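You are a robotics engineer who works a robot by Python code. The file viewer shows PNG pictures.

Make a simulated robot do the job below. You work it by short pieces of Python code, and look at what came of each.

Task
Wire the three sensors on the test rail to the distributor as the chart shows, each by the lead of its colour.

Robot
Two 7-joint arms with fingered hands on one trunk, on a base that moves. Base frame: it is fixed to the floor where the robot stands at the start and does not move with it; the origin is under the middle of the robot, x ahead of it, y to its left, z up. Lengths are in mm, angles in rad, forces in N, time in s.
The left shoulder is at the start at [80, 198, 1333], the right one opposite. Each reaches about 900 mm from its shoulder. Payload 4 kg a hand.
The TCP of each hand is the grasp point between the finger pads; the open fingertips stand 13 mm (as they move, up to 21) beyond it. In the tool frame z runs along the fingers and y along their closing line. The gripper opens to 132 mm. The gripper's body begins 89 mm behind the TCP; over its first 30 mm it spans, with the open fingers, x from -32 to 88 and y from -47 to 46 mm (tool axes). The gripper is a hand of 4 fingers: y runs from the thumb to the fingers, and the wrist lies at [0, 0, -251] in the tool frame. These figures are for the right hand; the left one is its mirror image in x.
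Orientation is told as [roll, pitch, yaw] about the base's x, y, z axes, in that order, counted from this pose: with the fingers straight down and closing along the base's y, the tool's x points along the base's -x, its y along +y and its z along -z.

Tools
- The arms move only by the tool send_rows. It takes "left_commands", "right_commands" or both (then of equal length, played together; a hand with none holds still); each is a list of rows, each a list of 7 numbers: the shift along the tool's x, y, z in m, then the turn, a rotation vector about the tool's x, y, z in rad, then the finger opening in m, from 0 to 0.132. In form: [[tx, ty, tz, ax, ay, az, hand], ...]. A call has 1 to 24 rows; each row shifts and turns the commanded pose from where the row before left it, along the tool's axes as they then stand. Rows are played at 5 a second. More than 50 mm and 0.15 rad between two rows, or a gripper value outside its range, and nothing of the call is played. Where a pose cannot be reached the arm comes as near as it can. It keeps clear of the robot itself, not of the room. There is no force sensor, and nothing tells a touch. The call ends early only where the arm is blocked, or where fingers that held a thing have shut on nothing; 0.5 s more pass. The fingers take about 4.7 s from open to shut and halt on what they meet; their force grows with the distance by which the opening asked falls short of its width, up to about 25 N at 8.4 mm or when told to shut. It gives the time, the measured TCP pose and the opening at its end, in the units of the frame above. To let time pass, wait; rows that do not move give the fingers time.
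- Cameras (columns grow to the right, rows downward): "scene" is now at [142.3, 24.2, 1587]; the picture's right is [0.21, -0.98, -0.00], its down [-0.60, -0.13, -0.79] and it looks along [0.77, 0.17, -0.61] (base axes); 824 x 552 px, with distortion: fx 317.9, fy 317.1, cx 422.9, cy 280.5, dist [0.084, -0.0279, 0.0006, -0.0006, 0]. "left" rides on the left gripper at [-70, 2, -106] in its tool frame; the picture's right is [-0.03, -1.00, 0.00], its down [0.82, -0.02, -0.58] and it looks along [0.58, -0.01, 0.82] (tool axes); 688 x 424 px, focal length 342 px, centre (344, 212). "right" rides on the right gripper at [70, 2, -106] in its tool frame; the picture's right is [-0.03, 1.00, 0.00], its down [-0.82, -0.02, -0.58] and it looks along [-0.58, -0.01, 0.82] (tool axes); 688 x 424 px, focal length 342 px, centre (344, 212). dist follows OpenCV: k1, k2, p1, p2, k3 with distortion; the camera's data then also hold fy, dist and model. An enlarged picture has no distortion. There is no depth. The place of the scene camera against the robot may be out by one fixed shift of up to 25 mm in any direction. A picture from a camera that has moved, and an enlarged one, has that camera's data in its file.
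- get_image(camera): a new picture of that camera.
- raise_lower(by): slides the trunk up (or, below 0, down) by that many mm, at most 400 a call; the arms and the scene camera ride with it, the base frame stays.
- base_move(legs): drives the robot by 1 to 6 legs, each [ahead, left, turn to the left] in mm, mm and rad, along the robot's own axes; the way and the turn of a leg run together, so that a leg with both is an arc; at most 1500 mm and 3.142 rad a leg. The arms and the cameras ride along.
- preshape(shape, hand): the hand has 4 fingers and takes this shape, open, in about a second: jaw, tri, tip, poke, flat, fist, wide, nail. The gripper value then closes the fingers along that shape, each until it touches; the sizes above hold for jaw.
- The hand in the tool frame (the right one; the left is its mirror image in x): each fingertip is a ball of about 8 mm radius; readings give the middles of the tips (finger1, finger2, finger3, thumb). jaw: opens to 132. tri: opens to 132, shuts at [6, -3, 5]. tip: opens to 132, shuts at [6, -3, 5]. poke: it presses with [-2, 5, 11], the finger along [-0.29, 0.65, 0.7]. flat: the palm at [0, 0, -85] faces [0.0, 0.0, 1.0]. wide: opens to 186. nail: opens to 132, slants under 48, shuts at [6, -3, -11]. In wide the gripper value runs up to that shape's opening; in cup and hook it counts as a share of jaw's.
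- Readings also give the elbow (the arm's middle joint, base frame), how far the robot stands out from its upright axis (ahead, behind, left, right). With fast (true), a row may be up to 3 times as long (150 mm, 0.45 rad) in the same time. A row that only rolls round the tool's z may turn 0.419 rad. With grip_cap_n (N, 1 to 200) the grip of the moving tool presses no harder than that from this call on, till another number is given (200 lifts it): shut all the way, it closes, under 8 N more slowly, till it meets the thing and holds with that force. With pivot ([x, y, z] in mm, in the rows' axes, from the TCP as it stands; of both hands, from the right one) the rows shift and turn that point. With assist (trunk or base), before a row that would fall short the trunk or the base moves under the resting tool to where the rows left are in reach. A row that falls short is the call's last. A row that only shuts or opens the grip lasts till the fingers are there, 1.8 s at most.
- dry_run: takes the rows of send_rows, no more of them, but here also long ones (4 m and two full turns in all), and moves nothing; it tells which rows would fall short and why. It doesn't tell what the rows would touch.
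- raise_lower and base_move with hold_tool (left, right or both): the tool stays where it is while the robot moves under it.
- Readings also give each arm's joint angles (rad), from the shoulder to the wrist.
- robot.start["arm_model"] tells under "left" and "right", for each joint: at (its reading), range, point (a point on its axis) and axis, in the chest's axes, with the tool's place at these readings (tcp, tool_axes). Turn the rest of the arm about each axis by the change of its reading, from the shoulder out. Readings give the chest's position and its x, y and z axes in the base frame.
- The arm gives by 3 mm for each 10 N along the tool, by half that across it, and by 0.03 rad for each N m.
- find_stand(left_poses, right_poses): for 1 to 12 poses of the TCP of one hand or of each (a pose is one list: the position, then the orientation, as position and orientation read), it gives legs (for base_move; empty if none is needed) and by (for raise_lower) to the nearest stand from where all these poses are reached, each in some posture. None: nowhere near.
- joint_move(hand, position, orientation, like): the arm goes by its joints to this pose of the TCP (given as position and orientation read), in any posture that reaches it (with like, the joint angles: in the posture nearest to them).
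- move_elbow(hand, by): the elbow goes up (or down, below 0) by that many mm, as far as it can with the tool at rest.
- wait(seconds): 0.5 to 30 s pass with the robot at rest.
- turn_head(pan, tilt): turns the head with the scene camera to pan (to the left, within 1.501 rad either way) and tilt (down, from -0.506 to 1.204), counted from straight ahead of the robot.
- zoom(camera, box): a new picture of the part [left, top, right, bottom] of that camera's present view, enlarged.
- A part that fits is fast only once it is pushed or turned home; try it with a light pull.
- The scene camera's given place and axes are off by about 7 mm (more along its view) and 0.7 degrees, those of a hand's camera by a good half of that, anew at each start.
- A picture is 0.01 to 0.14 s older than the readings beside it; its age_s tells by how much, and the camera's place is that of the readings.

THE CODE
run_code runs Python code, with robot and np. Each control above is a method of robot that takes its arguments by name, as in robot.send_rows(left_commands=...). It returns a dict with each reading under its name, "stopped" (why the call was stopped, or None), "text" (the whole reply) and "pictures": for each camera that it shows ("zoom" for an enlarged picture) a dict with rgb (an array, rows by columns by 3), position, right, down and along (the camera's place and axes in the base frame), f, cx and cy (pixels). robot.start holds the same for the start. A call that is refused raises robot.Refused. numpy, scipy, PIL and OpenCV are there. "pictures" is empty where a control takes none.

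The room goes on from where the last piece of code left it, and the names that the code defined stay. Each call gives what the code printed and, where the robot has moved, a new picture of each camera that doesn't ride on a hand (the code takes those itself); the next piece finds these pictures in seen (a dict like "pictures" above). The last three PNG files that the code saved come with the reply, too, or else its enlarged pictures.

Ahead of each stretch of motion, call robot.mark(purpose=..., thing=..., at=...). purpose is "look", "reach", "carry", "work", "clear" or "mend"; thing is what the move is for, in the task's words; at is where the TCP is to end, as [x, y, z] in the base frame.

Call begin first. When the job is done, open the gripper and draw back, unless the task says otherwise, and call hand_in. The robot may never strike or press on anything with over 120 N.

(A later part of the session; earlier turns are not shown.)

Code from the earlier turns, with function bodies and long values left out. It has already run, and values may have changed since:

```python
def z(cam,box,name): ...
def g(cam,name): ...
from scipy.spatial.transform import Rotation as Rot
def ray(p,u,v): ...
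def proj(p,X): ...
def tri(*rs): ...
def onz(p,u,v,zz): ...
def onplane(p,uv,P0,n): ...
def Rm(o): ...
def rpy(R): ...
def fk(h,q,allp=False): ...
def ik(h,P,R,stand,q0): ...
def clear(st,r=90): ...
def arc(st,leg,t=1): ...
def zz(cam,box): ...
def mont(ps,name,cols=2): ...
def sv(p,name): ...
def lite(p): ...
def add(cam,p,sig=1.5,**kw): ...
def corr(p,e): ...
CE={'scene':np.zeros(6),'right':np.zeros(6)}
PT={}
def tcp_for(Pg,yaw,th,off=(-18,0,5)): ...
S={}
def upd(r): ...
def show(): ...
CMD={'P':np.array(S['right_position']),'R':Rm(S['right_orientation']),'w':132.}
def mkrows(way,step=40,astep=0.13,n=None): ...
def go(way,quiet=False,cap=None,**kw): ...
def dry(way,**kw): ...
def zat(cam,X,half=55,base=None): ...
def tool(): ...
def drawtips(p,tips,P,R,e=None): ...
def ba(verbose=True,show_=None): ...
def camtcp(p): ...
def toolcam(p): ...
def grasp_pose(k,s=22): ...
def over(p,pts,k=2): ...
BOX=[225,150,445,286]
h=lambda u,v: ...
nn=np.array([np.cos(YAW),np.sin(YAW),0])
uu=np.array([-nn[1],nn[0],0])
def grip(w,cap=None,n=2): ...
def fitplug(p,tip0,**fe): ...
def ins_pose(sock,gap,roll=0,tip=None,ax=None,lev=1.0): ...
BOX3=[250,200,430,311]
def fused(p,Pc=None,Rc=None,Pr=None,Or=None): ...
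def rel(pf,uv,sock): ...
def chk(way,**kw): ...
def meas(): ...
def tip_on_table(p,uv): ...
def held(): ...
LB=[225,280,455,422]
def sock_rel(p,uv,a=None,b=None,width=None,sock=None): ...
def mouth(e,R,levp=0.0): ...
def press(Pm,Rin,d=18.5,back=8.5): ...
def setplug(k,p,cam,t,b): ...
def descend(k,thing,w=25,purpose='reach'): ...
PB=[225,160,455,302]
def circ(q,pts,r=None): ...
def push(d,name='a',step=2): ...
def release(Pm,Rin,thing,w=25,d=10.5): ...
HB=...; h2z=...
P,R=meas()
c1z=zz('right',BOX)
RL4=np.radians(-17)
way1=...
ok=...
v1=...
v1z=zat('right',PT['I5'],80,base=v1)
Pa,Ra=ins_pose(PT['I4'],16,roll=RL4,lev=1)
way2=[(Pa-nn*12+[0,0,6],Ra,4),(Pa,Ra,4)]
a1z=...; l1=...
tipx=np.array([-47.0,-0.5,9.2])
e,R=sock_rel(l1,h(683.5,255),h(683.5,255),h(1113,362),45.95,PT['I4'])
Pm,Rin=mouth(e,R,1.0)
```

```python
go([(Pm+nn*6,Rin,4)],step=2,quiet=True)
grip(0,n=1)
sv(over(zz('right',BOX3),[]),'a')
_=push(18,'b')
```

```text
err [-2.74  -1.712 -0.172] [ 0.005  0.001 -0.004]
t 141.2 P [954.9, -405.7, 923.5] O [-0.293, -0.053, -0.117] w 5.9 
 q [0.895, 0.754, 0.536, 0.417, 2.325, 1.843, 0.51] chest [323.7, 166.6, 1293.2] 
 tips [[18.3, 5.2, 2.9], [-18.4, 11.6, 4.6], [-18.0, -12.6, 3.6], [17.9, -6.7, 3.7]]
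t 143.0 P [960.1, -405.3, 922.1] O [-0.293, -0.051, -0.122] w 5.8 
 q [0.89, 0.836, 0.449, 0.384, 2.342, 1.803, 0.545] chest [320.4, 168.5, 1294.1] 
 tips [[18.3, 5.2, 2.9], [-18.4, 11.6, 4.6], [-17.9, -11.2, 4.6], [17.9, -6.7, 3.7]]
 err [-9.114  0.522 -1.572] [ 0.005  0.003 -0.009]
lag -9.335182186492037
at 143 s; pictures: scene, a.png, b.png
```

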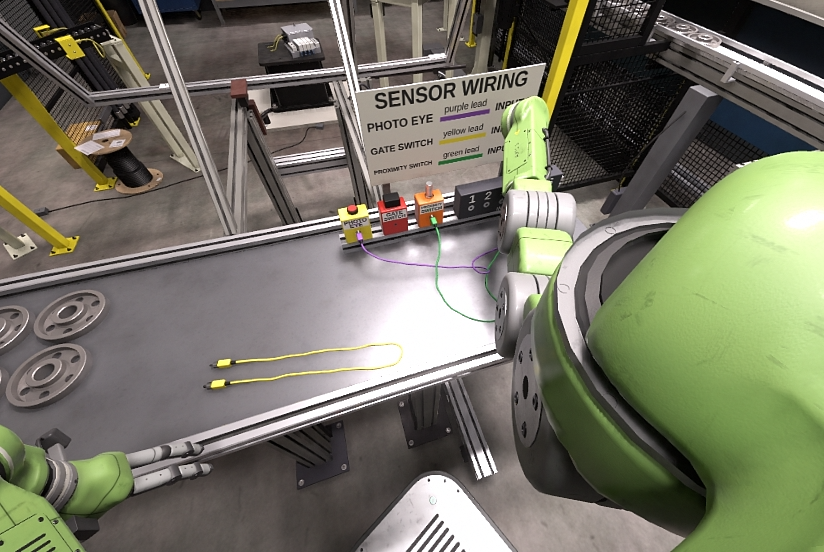

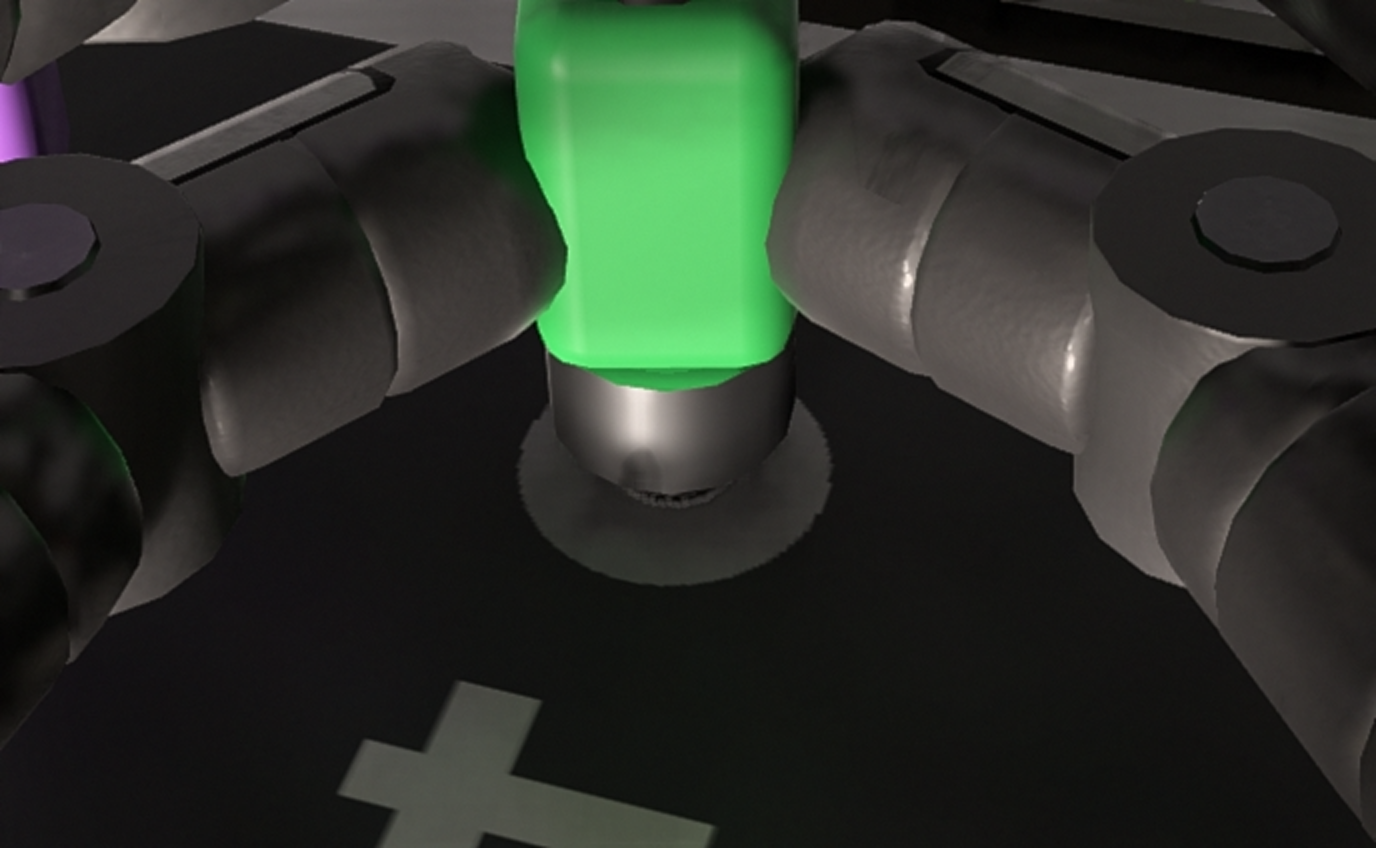

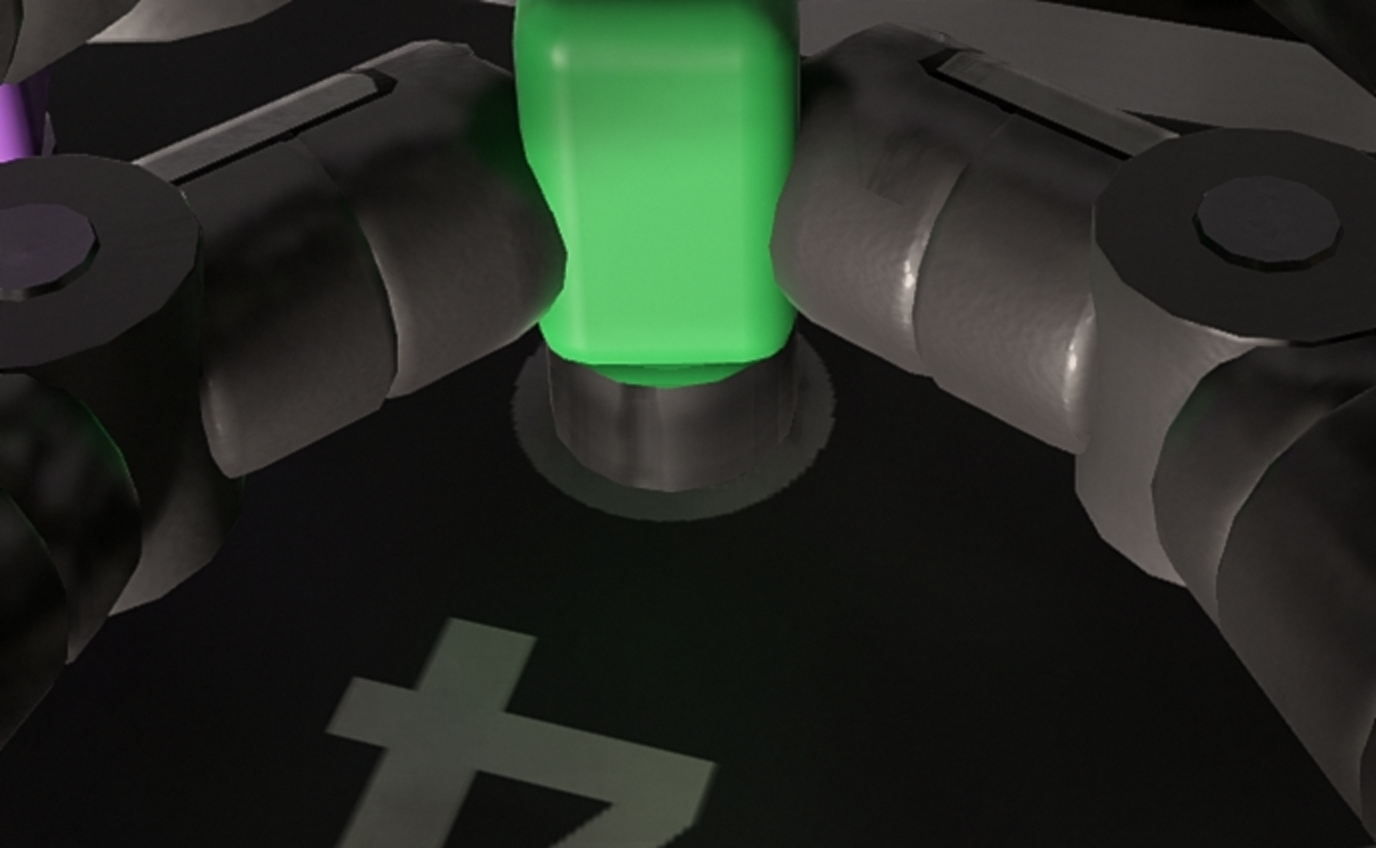

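```python
_=push(7.2,'a',3)
sy=zz('scene',[185,350,255,397]);sv(sy,'b');print([proj(corr(sy,CE['scene']),PT[k]) for k in ('Yf_t','Yf_b','Yn_t','Yn_b')])
```

```text
t 144.2 P [959.2, -405.0, 923.2] O [-0.295, -0.06, -0.116] w 5.8 
 q [0.894, 0.763, 0.527, 0.421, 2.328, 1.838, 0.513] chest [326.4, 165.6, 1293.9] 
 tips [[18.3, 5.2, 2.9], [-18.4, 11.6, 4.6], [-19.0, -11.9, 3.9], [17.9, -6.7, 3.7]]
 err [ 0.673 -0.738 -0.472] [ 0.002 -0.006 -0.003]
lag 1.5025519779830152
[array([271.379, 190.835]), array([560.45 , 156.505]), array([204.393, 429.785]), array([505.958, 396.198])]
at 144 s; pictures: scene, a.png, b.png
```

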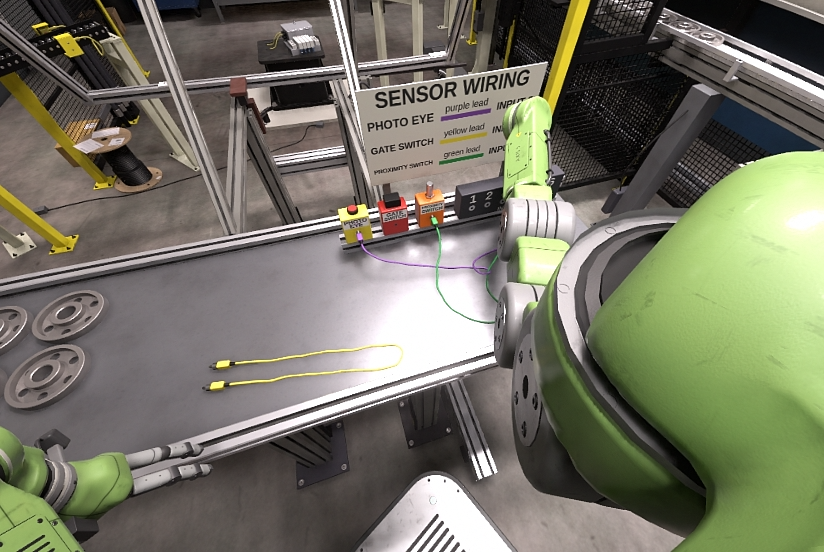

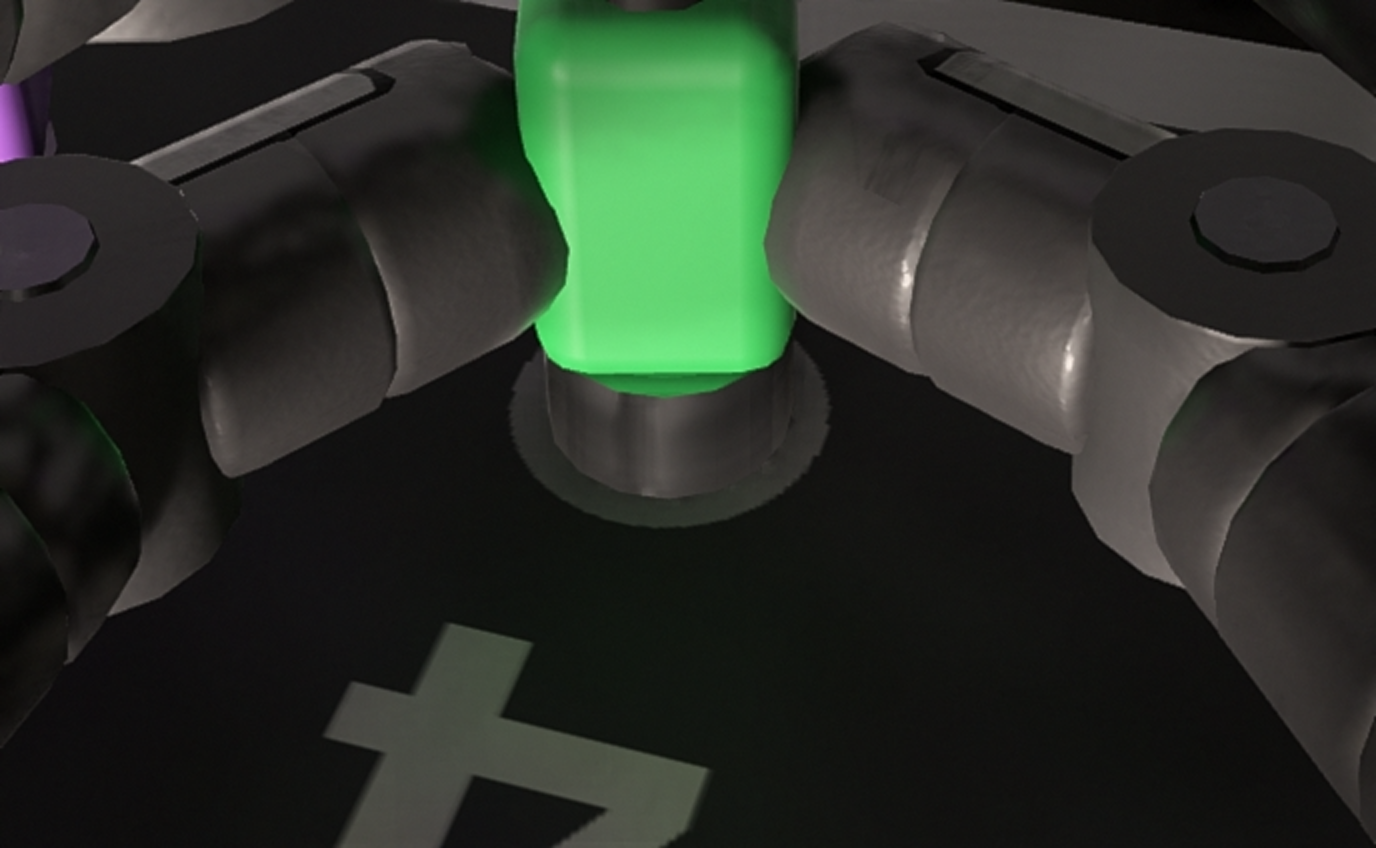

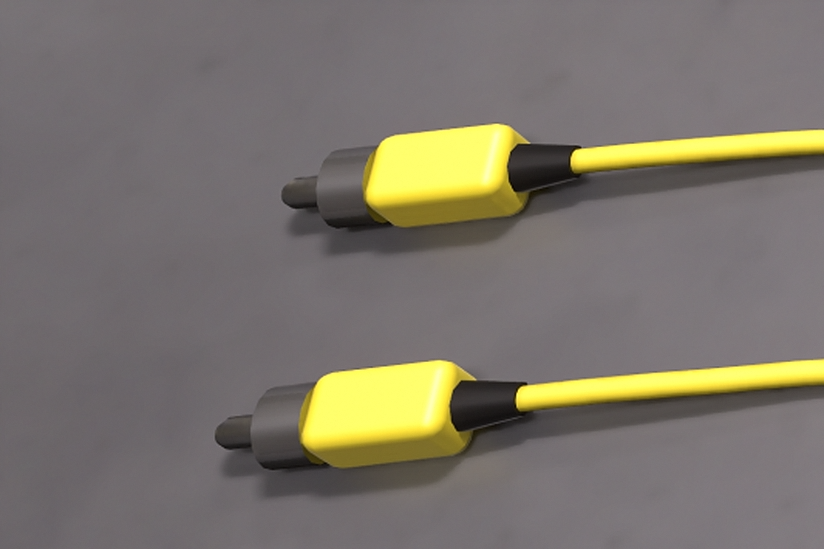

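```python
def release(Pm,Rin,thing,w=25,d=9.5):
    robot.mark(purpose='clear',thing=thing,at=list(Pm-nn*25+[0,0,30]))
    go([(Pm+nn*d,Rin,CMD['w'])],quiet=True)
    grip(w,n=4)
    for i in range(3):
        t=S['right_fingertips']
        if min(abs(a[1]) for a in t)>17: return
        upd(robot.wait(seconds=0.5));print(S['right_fingertips'])
    raise RuntimeError('fingers not open')
release(Pm,Rin,'green plug in input 4')
sv(over(zz('right',BOX3),[]),'a')
Pg,Rg=grasp_pose('Yf')
way=[(CMD['P']-nn*18-Rin[:,2]*32,Rin,25),(np.array([895,-150,965]),Rm([-0.1,0,0.25]),25),(np.array([880,200,935]),Rm([0,0,0.9]),25),(Pg+[0,0,28],Rg,25)]
if chk(way,step=45):
    robot.mark(purpose='reach',thing='yellow lead, first plug',at=list(Pg))
    go(way,step=42)
    h2z=zz('right',HB);sv(over(h2z,[PT['Yf_t'],PT['Yf_b']]),'c');print(camtcp(h2z))
    sv(zz('scene',[320,160,590,345]),'b')
```

```text
err [-1.503 -0.406  0.028] [ 0.002 -0.004 -0.003]
t 146.9 P [961.0, -406.0, 924.5] O [-0.295, -0.06, -0.116] w 25.4 
 q [0.894, 0.773, 0.518, 0.415, 2.327, 1.838, 0.515] chest [325.1, 165.1, 1293.4] 
 tips [[17.5, 20.6, 5.5], [-17.8, 20.8, 5.1], [-18.7, -20.6, 4.9], [19.0, -21.3, 5.5]]
t 152.0 P [869.3, 385.9, 886.8] O [0.0, -0.004, 1.249] w 25.5 
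 q [-0.445, 0.525, 0.649, 0.586, 2.374, 2.19, 0.298] chest [326.0, 169.2, 1294.2] 
 tips [[17.5, 20.6, 5.5], [-17.8, 20.8, 5.1], [-17.5, -20.6, 5.5], [19.0, -21.3, 5.5]]
 err [-2.557  1.838  1.5  ] [ 0.004 -0.001 -0.005]
(array([868.222, 386.275, 886.584]), array([ 0.003, -0.004,  1.25 ]))
at 152 s; pictures: scene, a.png, c.png, b.png
```

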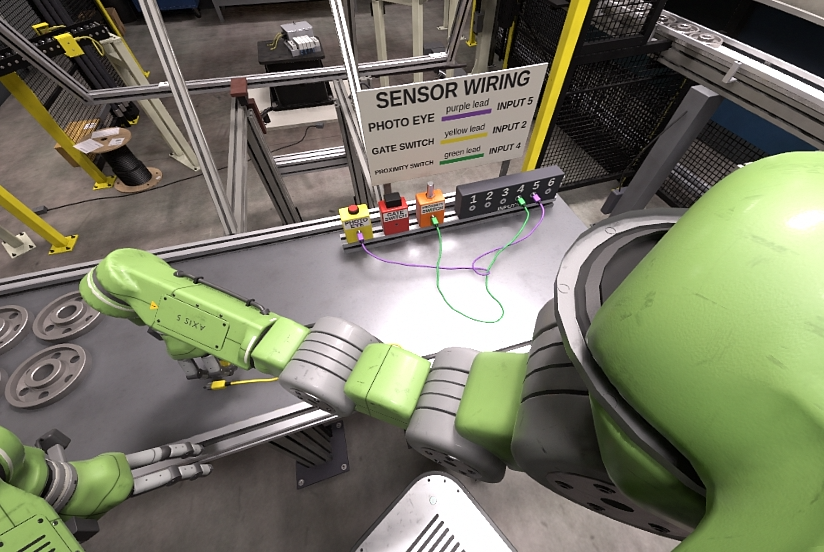

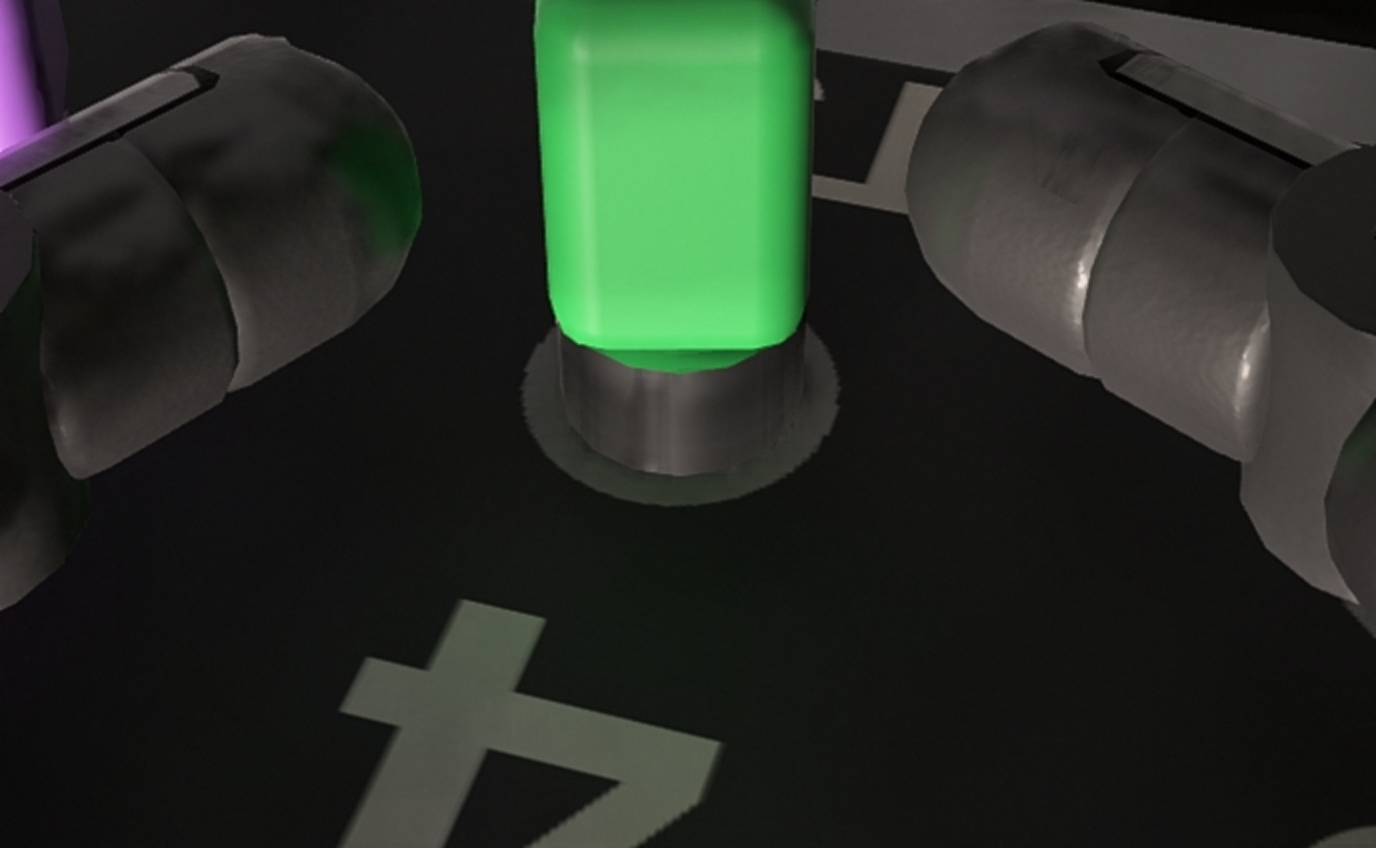

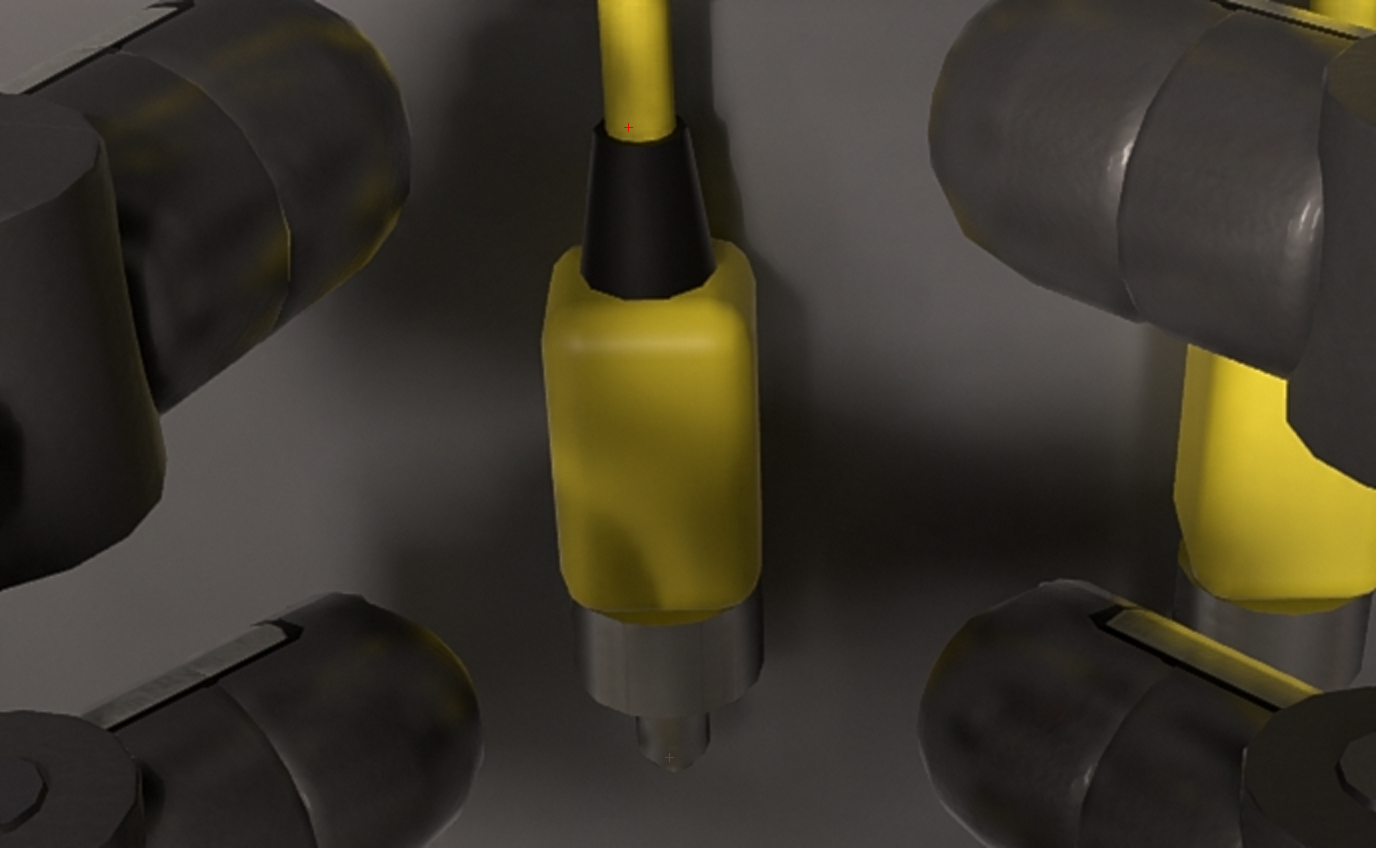

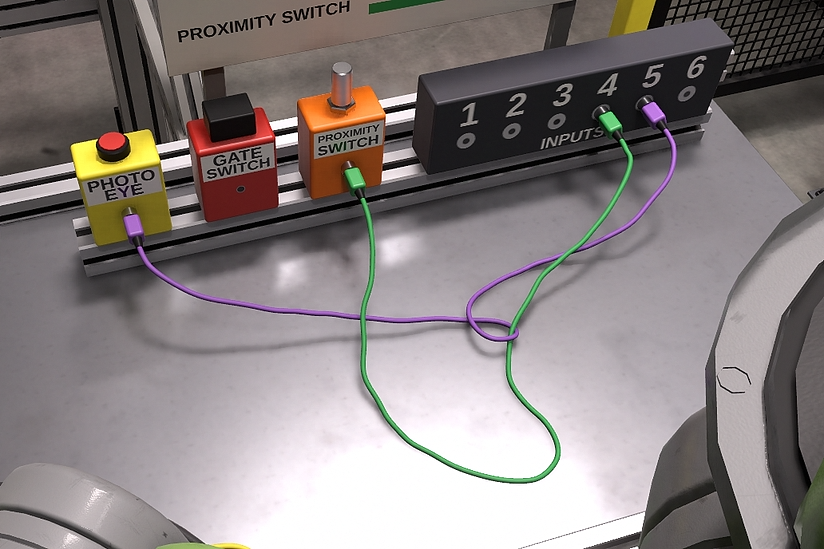

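```python
def longchk(way):
    t=robot.dry_run(right_commands=[[float(v) for v in np.r_[A[1].T@(B[0]-A[0])/1000,Rot.from_matrix(A[1].T@B[1]).as_rotvec(),B[2]/1000]] for A,B in zip([(CMD['P'],CMD['R'])]+way,way)])['text']
    if 'every row' not in t: print(t)
    return 'every row' in t
setplug('Y1',h2z,'right',t=h(675,762),b=h(640,126))
ZG=852.0
b1z=descend('Y1','yellow lead, first plug')
P,R=meas();tipx=R.T@(PT['Y1_t']-P);print(tipx)
assert abs(tipx[0]+47.5)<2.5 and abs(tipx[1])<2 and tipx[2]<10.2
grip(4,n=3);c1z=zz('right',BOX);sv(over(c1z,[]),'a')
TIP=np.array([-46.8,-0.5,8.8]);AX=np.array([-1,-0.01,0])
Pa,Ra=ins_pose(PT['GS'],16,lev=0)
way=[(CMD['P']+[2,-3,30],CMD['R'],4),(np.array([940,255,965]),Rm([0,0,0.95]),4),(np.array([968,100,1025]),Rm([0,0,0.45]),4),(np.array([962,-30,985]),Rm([0,0,0.0]),4),(Pa-nn*10+[0,0,12],Ra,4),(Pa,Ra,4)]
if held() and longchk(way+[(Pa+nn*38,Ra,4)]):
    robot.mark(purpose='carry',thing='yellow lead, plug for the gate switch',at=list(Pa+nn*16))
    go(way,step=27)
    a1z=zz('right',PB);sv(over(a1z,[PT['GS']]),'b');print(camtcp(a1z))
    l1=zz('right',LB);sv(over(l1,[PT['GS']]),'c')
```

```text
Y1 [886.42  429.828 848.3  ] [869.969 380.698 848.3  ] 51.81097849732369 71.48636633327743
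 err [-1.036 -0.081  2.2  ] [ 0.004 -0.001  0.001]
offset [-1.317  0.129  2.165]
t 154.9 P [870.9, 384.9, 857.2] O [0.0, -0.004, 1.249] w 25.5 
 q [-0.443, 0.552, 0.546, 0.616, 2.417, 2.117, 0.34] chest [325.9, 168.8, 1288.9] 
 tips [[17.5, 20.6, 5.5], [-17.8, 20.8, 5.1], [-17.5, -20.6, 5.5], [19.0, -21.3, 5.5]]
 err [-1.753  0.248  2.365] [ 0.004 -0.001  0.001]
at [870.967 385.309 857.728] aim [871.336 384.781 857.   ]
[-47.078  -0.567   9.644]
t 156.8 P [871.0, 384.9, 857.0] O [0.0, -0.004, 1.249] w 6.9 
 q [-0.443, 0.552, 0.546, 0.616, 2.417, 2.117, 0.34] chest [326.0, 168.8, 1288.9] 
 tips [[18.1, 7.4, 2.9], [-18.4, 12.5, 4.5], [-17.7, -10.9, 4.9], [19.2, -7.2, 4.4]]
t 162.4 P [985.3, -52.5, 926.0] O [0.002, 0.0, -0.143] w 6.8 
 q [0.405, 0.403, 0.726, 0.841, 2.089, 2.585, 0.559] chest [325.2, 166.5, 1288.9] 
 tips [[17.9, 7.0, 4.0], [-18.4, 12.5, 4.5], [-17.2, -12.4, 5.1], [17.9, -6.9, 2.6]]
 err [-0.74   0.453  0.412] [ 0.002 -0.     0.002]
(array([985.783, -51.835, 927.241]), array([ 0.001, -0.001, -0.144]))
at 162 s; pictures: scene, a.png, b.png, c.png
```

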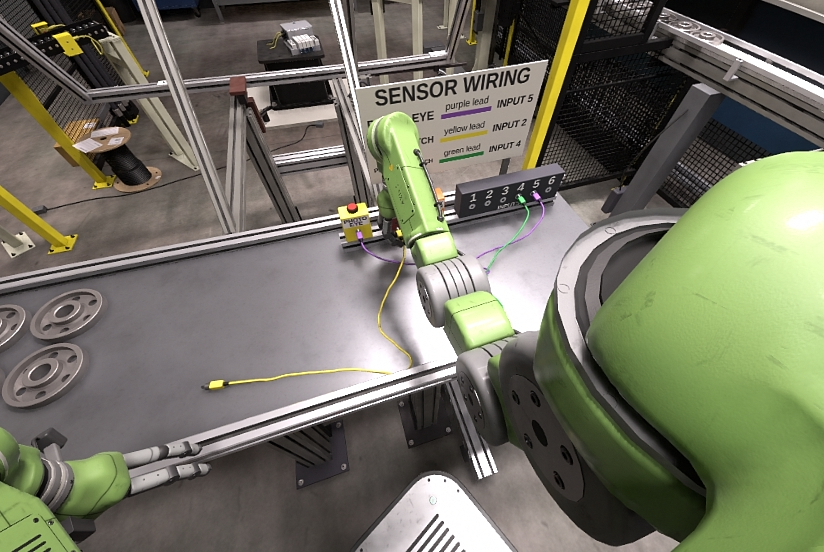

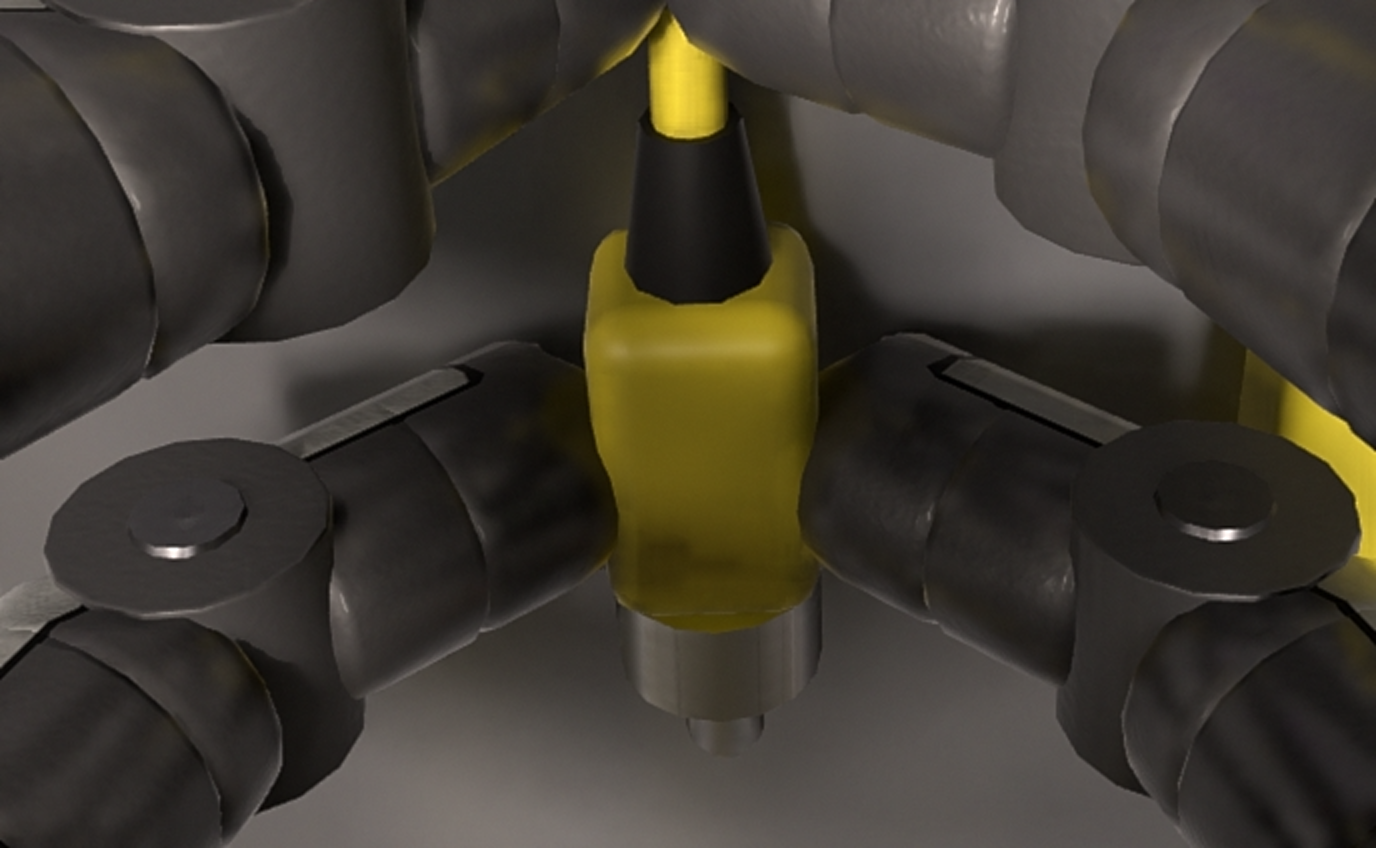

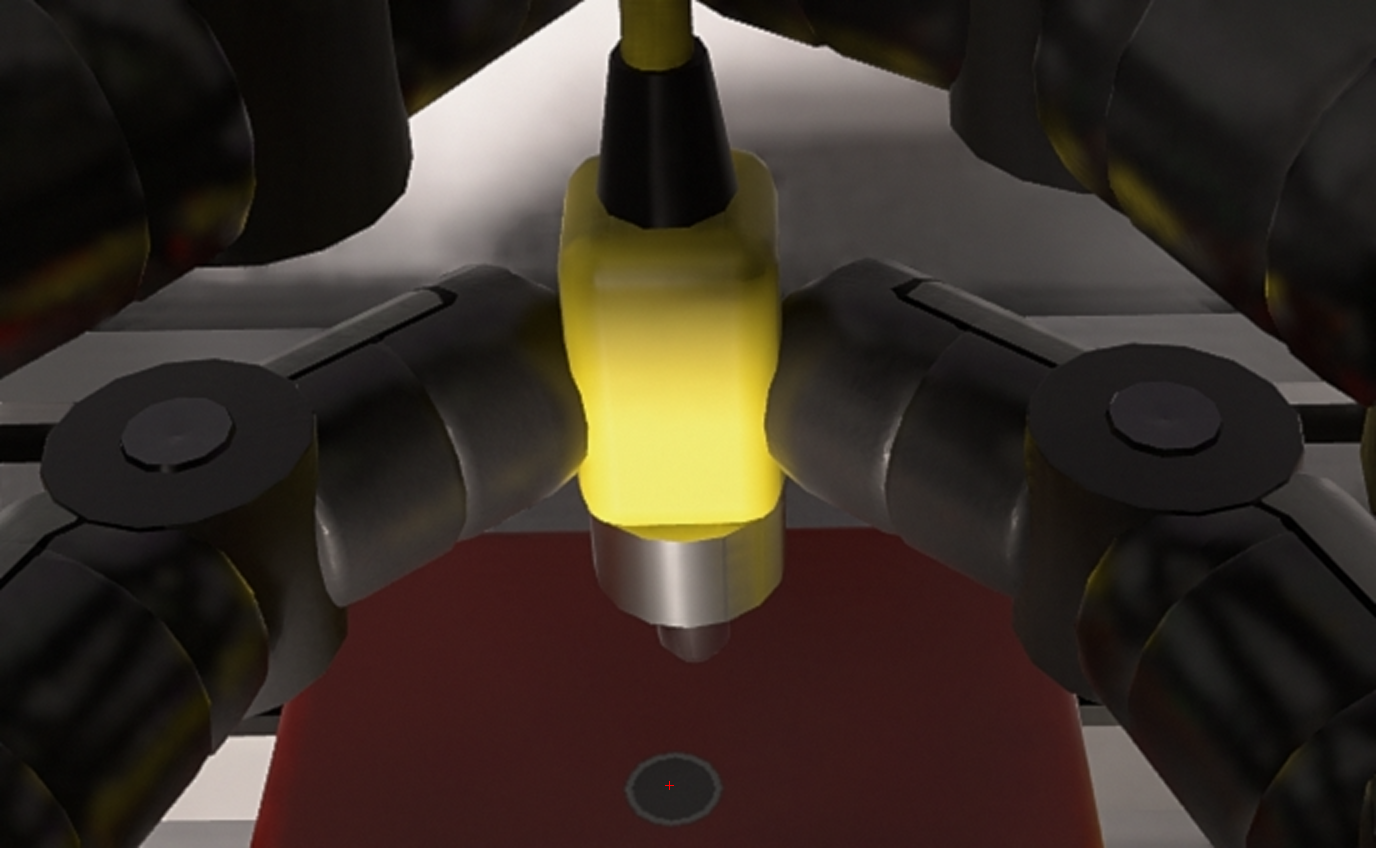

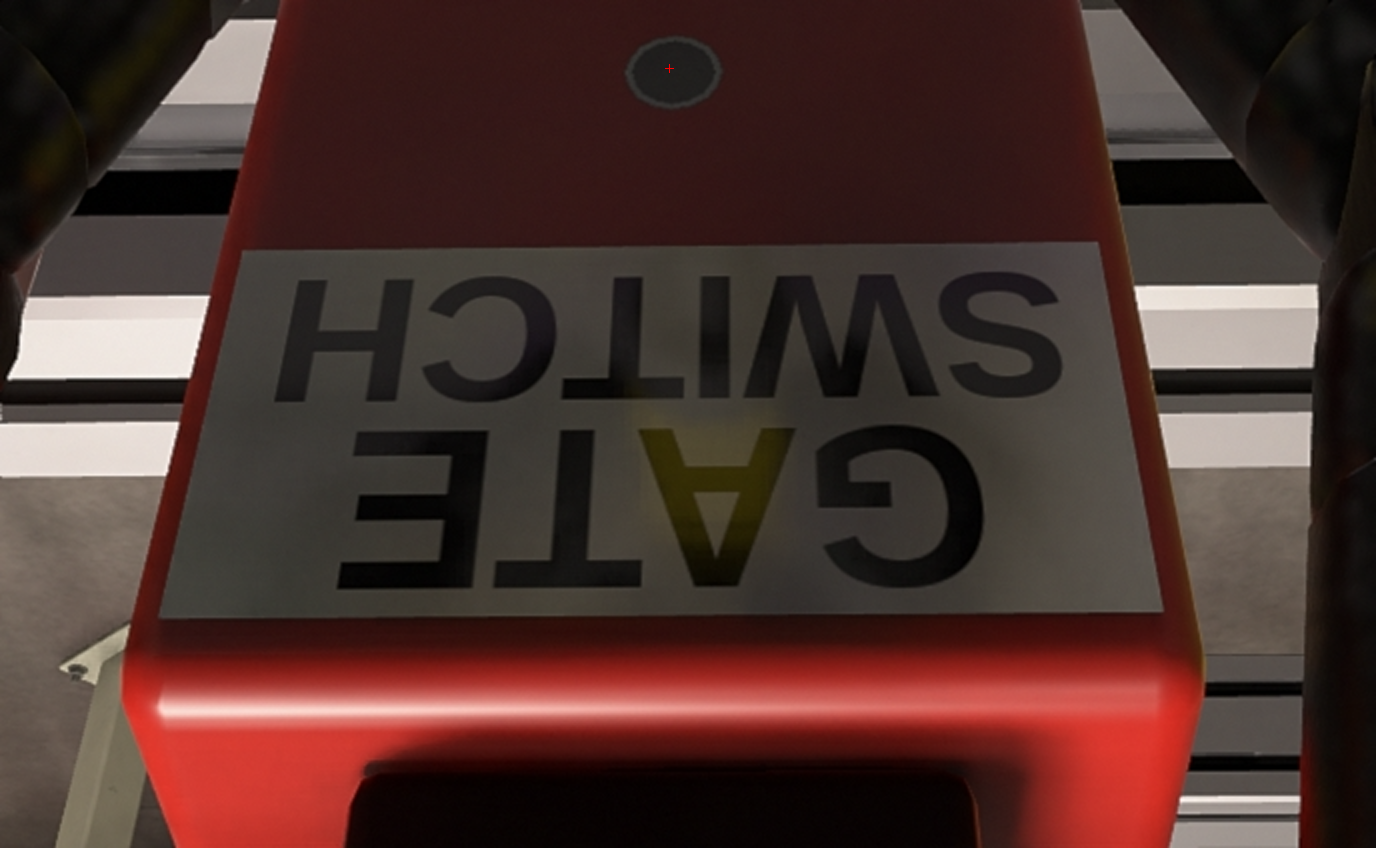

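```python
tipx=np.array([-46.9,-0.5,9.1])
TIP,AX=fitplug(a1z,tipx,boot=(658,75),base=(667,228),body=(682,524),slv=(689,628),pin=(695,663),slvw=(591,784))
add('right',fused(l1),1,GS=h(673.5,72))
e,R=sock_rel(l1,h(673.5,72),h(243,251),h(1098,241),63.9,PT['GS'])
Pm,Rin=mouth(e,R,1.0)
if abs(e@uu)<3 and abs(e[2])<3 and chk([(Pm+nn*20,Rin,4)]):
    robot.mark(purpose='work',thing='yellow plug into the gate switch',at=list(Pm+nn*11))
    go([(Pm-nn*5,Rin,4),(Pm+nn*3.5,Rin,4)],step=3)
    sv(over(zz('right',BOX3),[]),'a')
```

```text
tip [-47.016   0.903   9.064] axis [-1.     0.009  0.016] nose-up deg -0.9038242534124367 res [-0.041  0.049 -0.239 -0.014 -0.072  0.216 -0.237 -0.726 -0.506  0.39
 -0.27   0.511 -0.222  0.21  -0.614]
by map   : along 16.39 left -2.21 up -1.16 [-0.002 -0.011 -0.379]
by scale : along 16.66 left -2.22 up -1.40 63.7638742388636 [ 0.265 -0.064 -0.622]
plug off axis: yaw -0.011 pitch -0.016
t 164.1 P [1003.5, -56.6, 924.9] O [0.004, -0.014, -0.155] w 6.8 
 q [0.412, 0.499, 0.614, 0.831, 2.161, 2.499, 0.632] chest [325.0, 166.5, 1288.9] 
 tips [[17.9, 7.0, 4.0], [-18.4, 12.5, 4.5], [-17.2, -12.4, 5.1], [17.9, -6.9, 2.6]]
 err [-2.103  0.927  1.446] [0.004 0.001 0.001]
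at 164 s; pictures: scene, a.png
```

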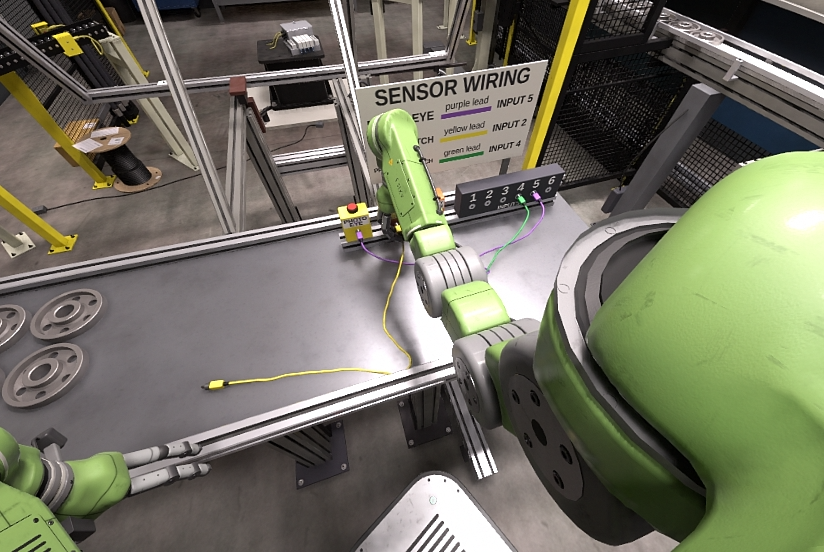

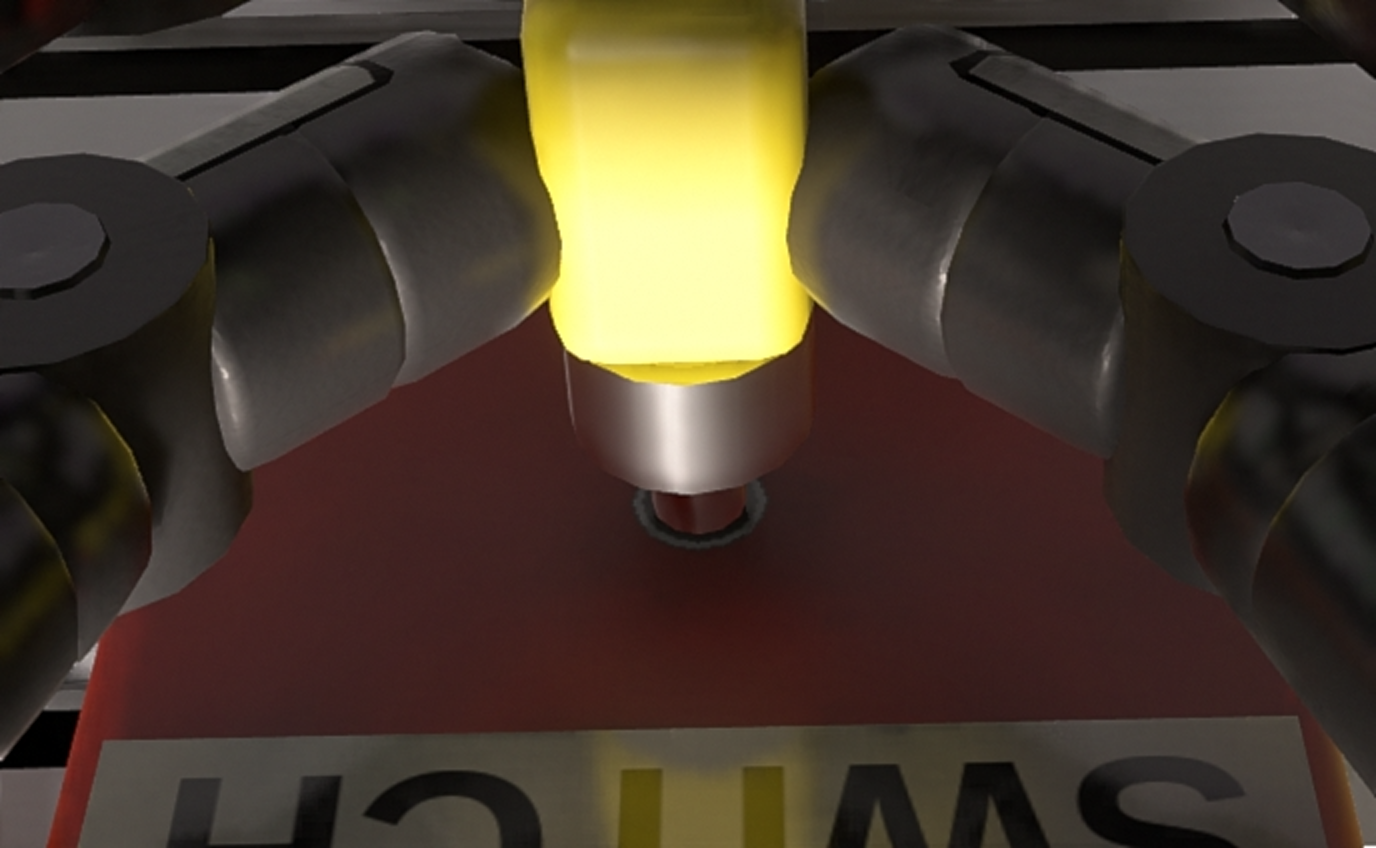

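```python
grip(0,n=1)
_=push(18,'a')
_=push(7.8,'b',3)
sy=zz('scene',[185,360,255,407]);sv(sy,'c');print([proj(corr(sy,CE['scene']),PT[k]) for k in ('Yn_t','Yn_b')])
```

```text
t 164.8 P [1003.5, -56.6, 924.7] O [0.004, -0.016, -0.153] w 5.4 
 q [0.412, 0.497, 0.614, 0.833, 2.161, 2.498, 0.632] chest [325.1, 166.5, 1288.9] 
 tips [[17.6, 6.1, 2.3], [-18.0, 11.8, 4.6], [-18.2, -10.9, 4.2], [17.9, -6.9, 2.6]]
t 166.9 P [1014.1, -58.2, 924.0] O [0.004, -0.009, -0.156] w 5.4 
 q [0.41, 0.574, 0.543, 0.794, 2.199, 2.449, 0.67] chest [321.8, 168.4, 1288.8] 
 tips [[17.6, 6.1, 2.3], [-18.0, 11.8, 4.6], [-18.2, -10.9, 4.2], [18.2, -6.1, 4.2]]
 err [-5.851  1.421  0.546] [0.005 0.006 0.   ]
lag -6.208975281975572
t 168.0 P [1010.9, -57.9, 924.5] O [0.001, -0.019, -0.152] w 5.4 
 q [0.412, 0.527, 0.588, 0.822, 2.176, 2.477, 0.646] chest [328.3, 167.3, 1288.2] 
 tips [[17.6, 6.1, 2.3], [-18.0, 11.8, 4.6], [-18.2, -10.9, 4.2], [18.2, -6.1, 4.2]]
 err [1.042 0.248 1.046] [ 0.    -0.004  0.004]
lag 1.4512546475506654
[array([190.263, 307.2  ]), array([494.185, 273.468])]
at 168 s; pictures: scene, a.png, b.png, c.png
```

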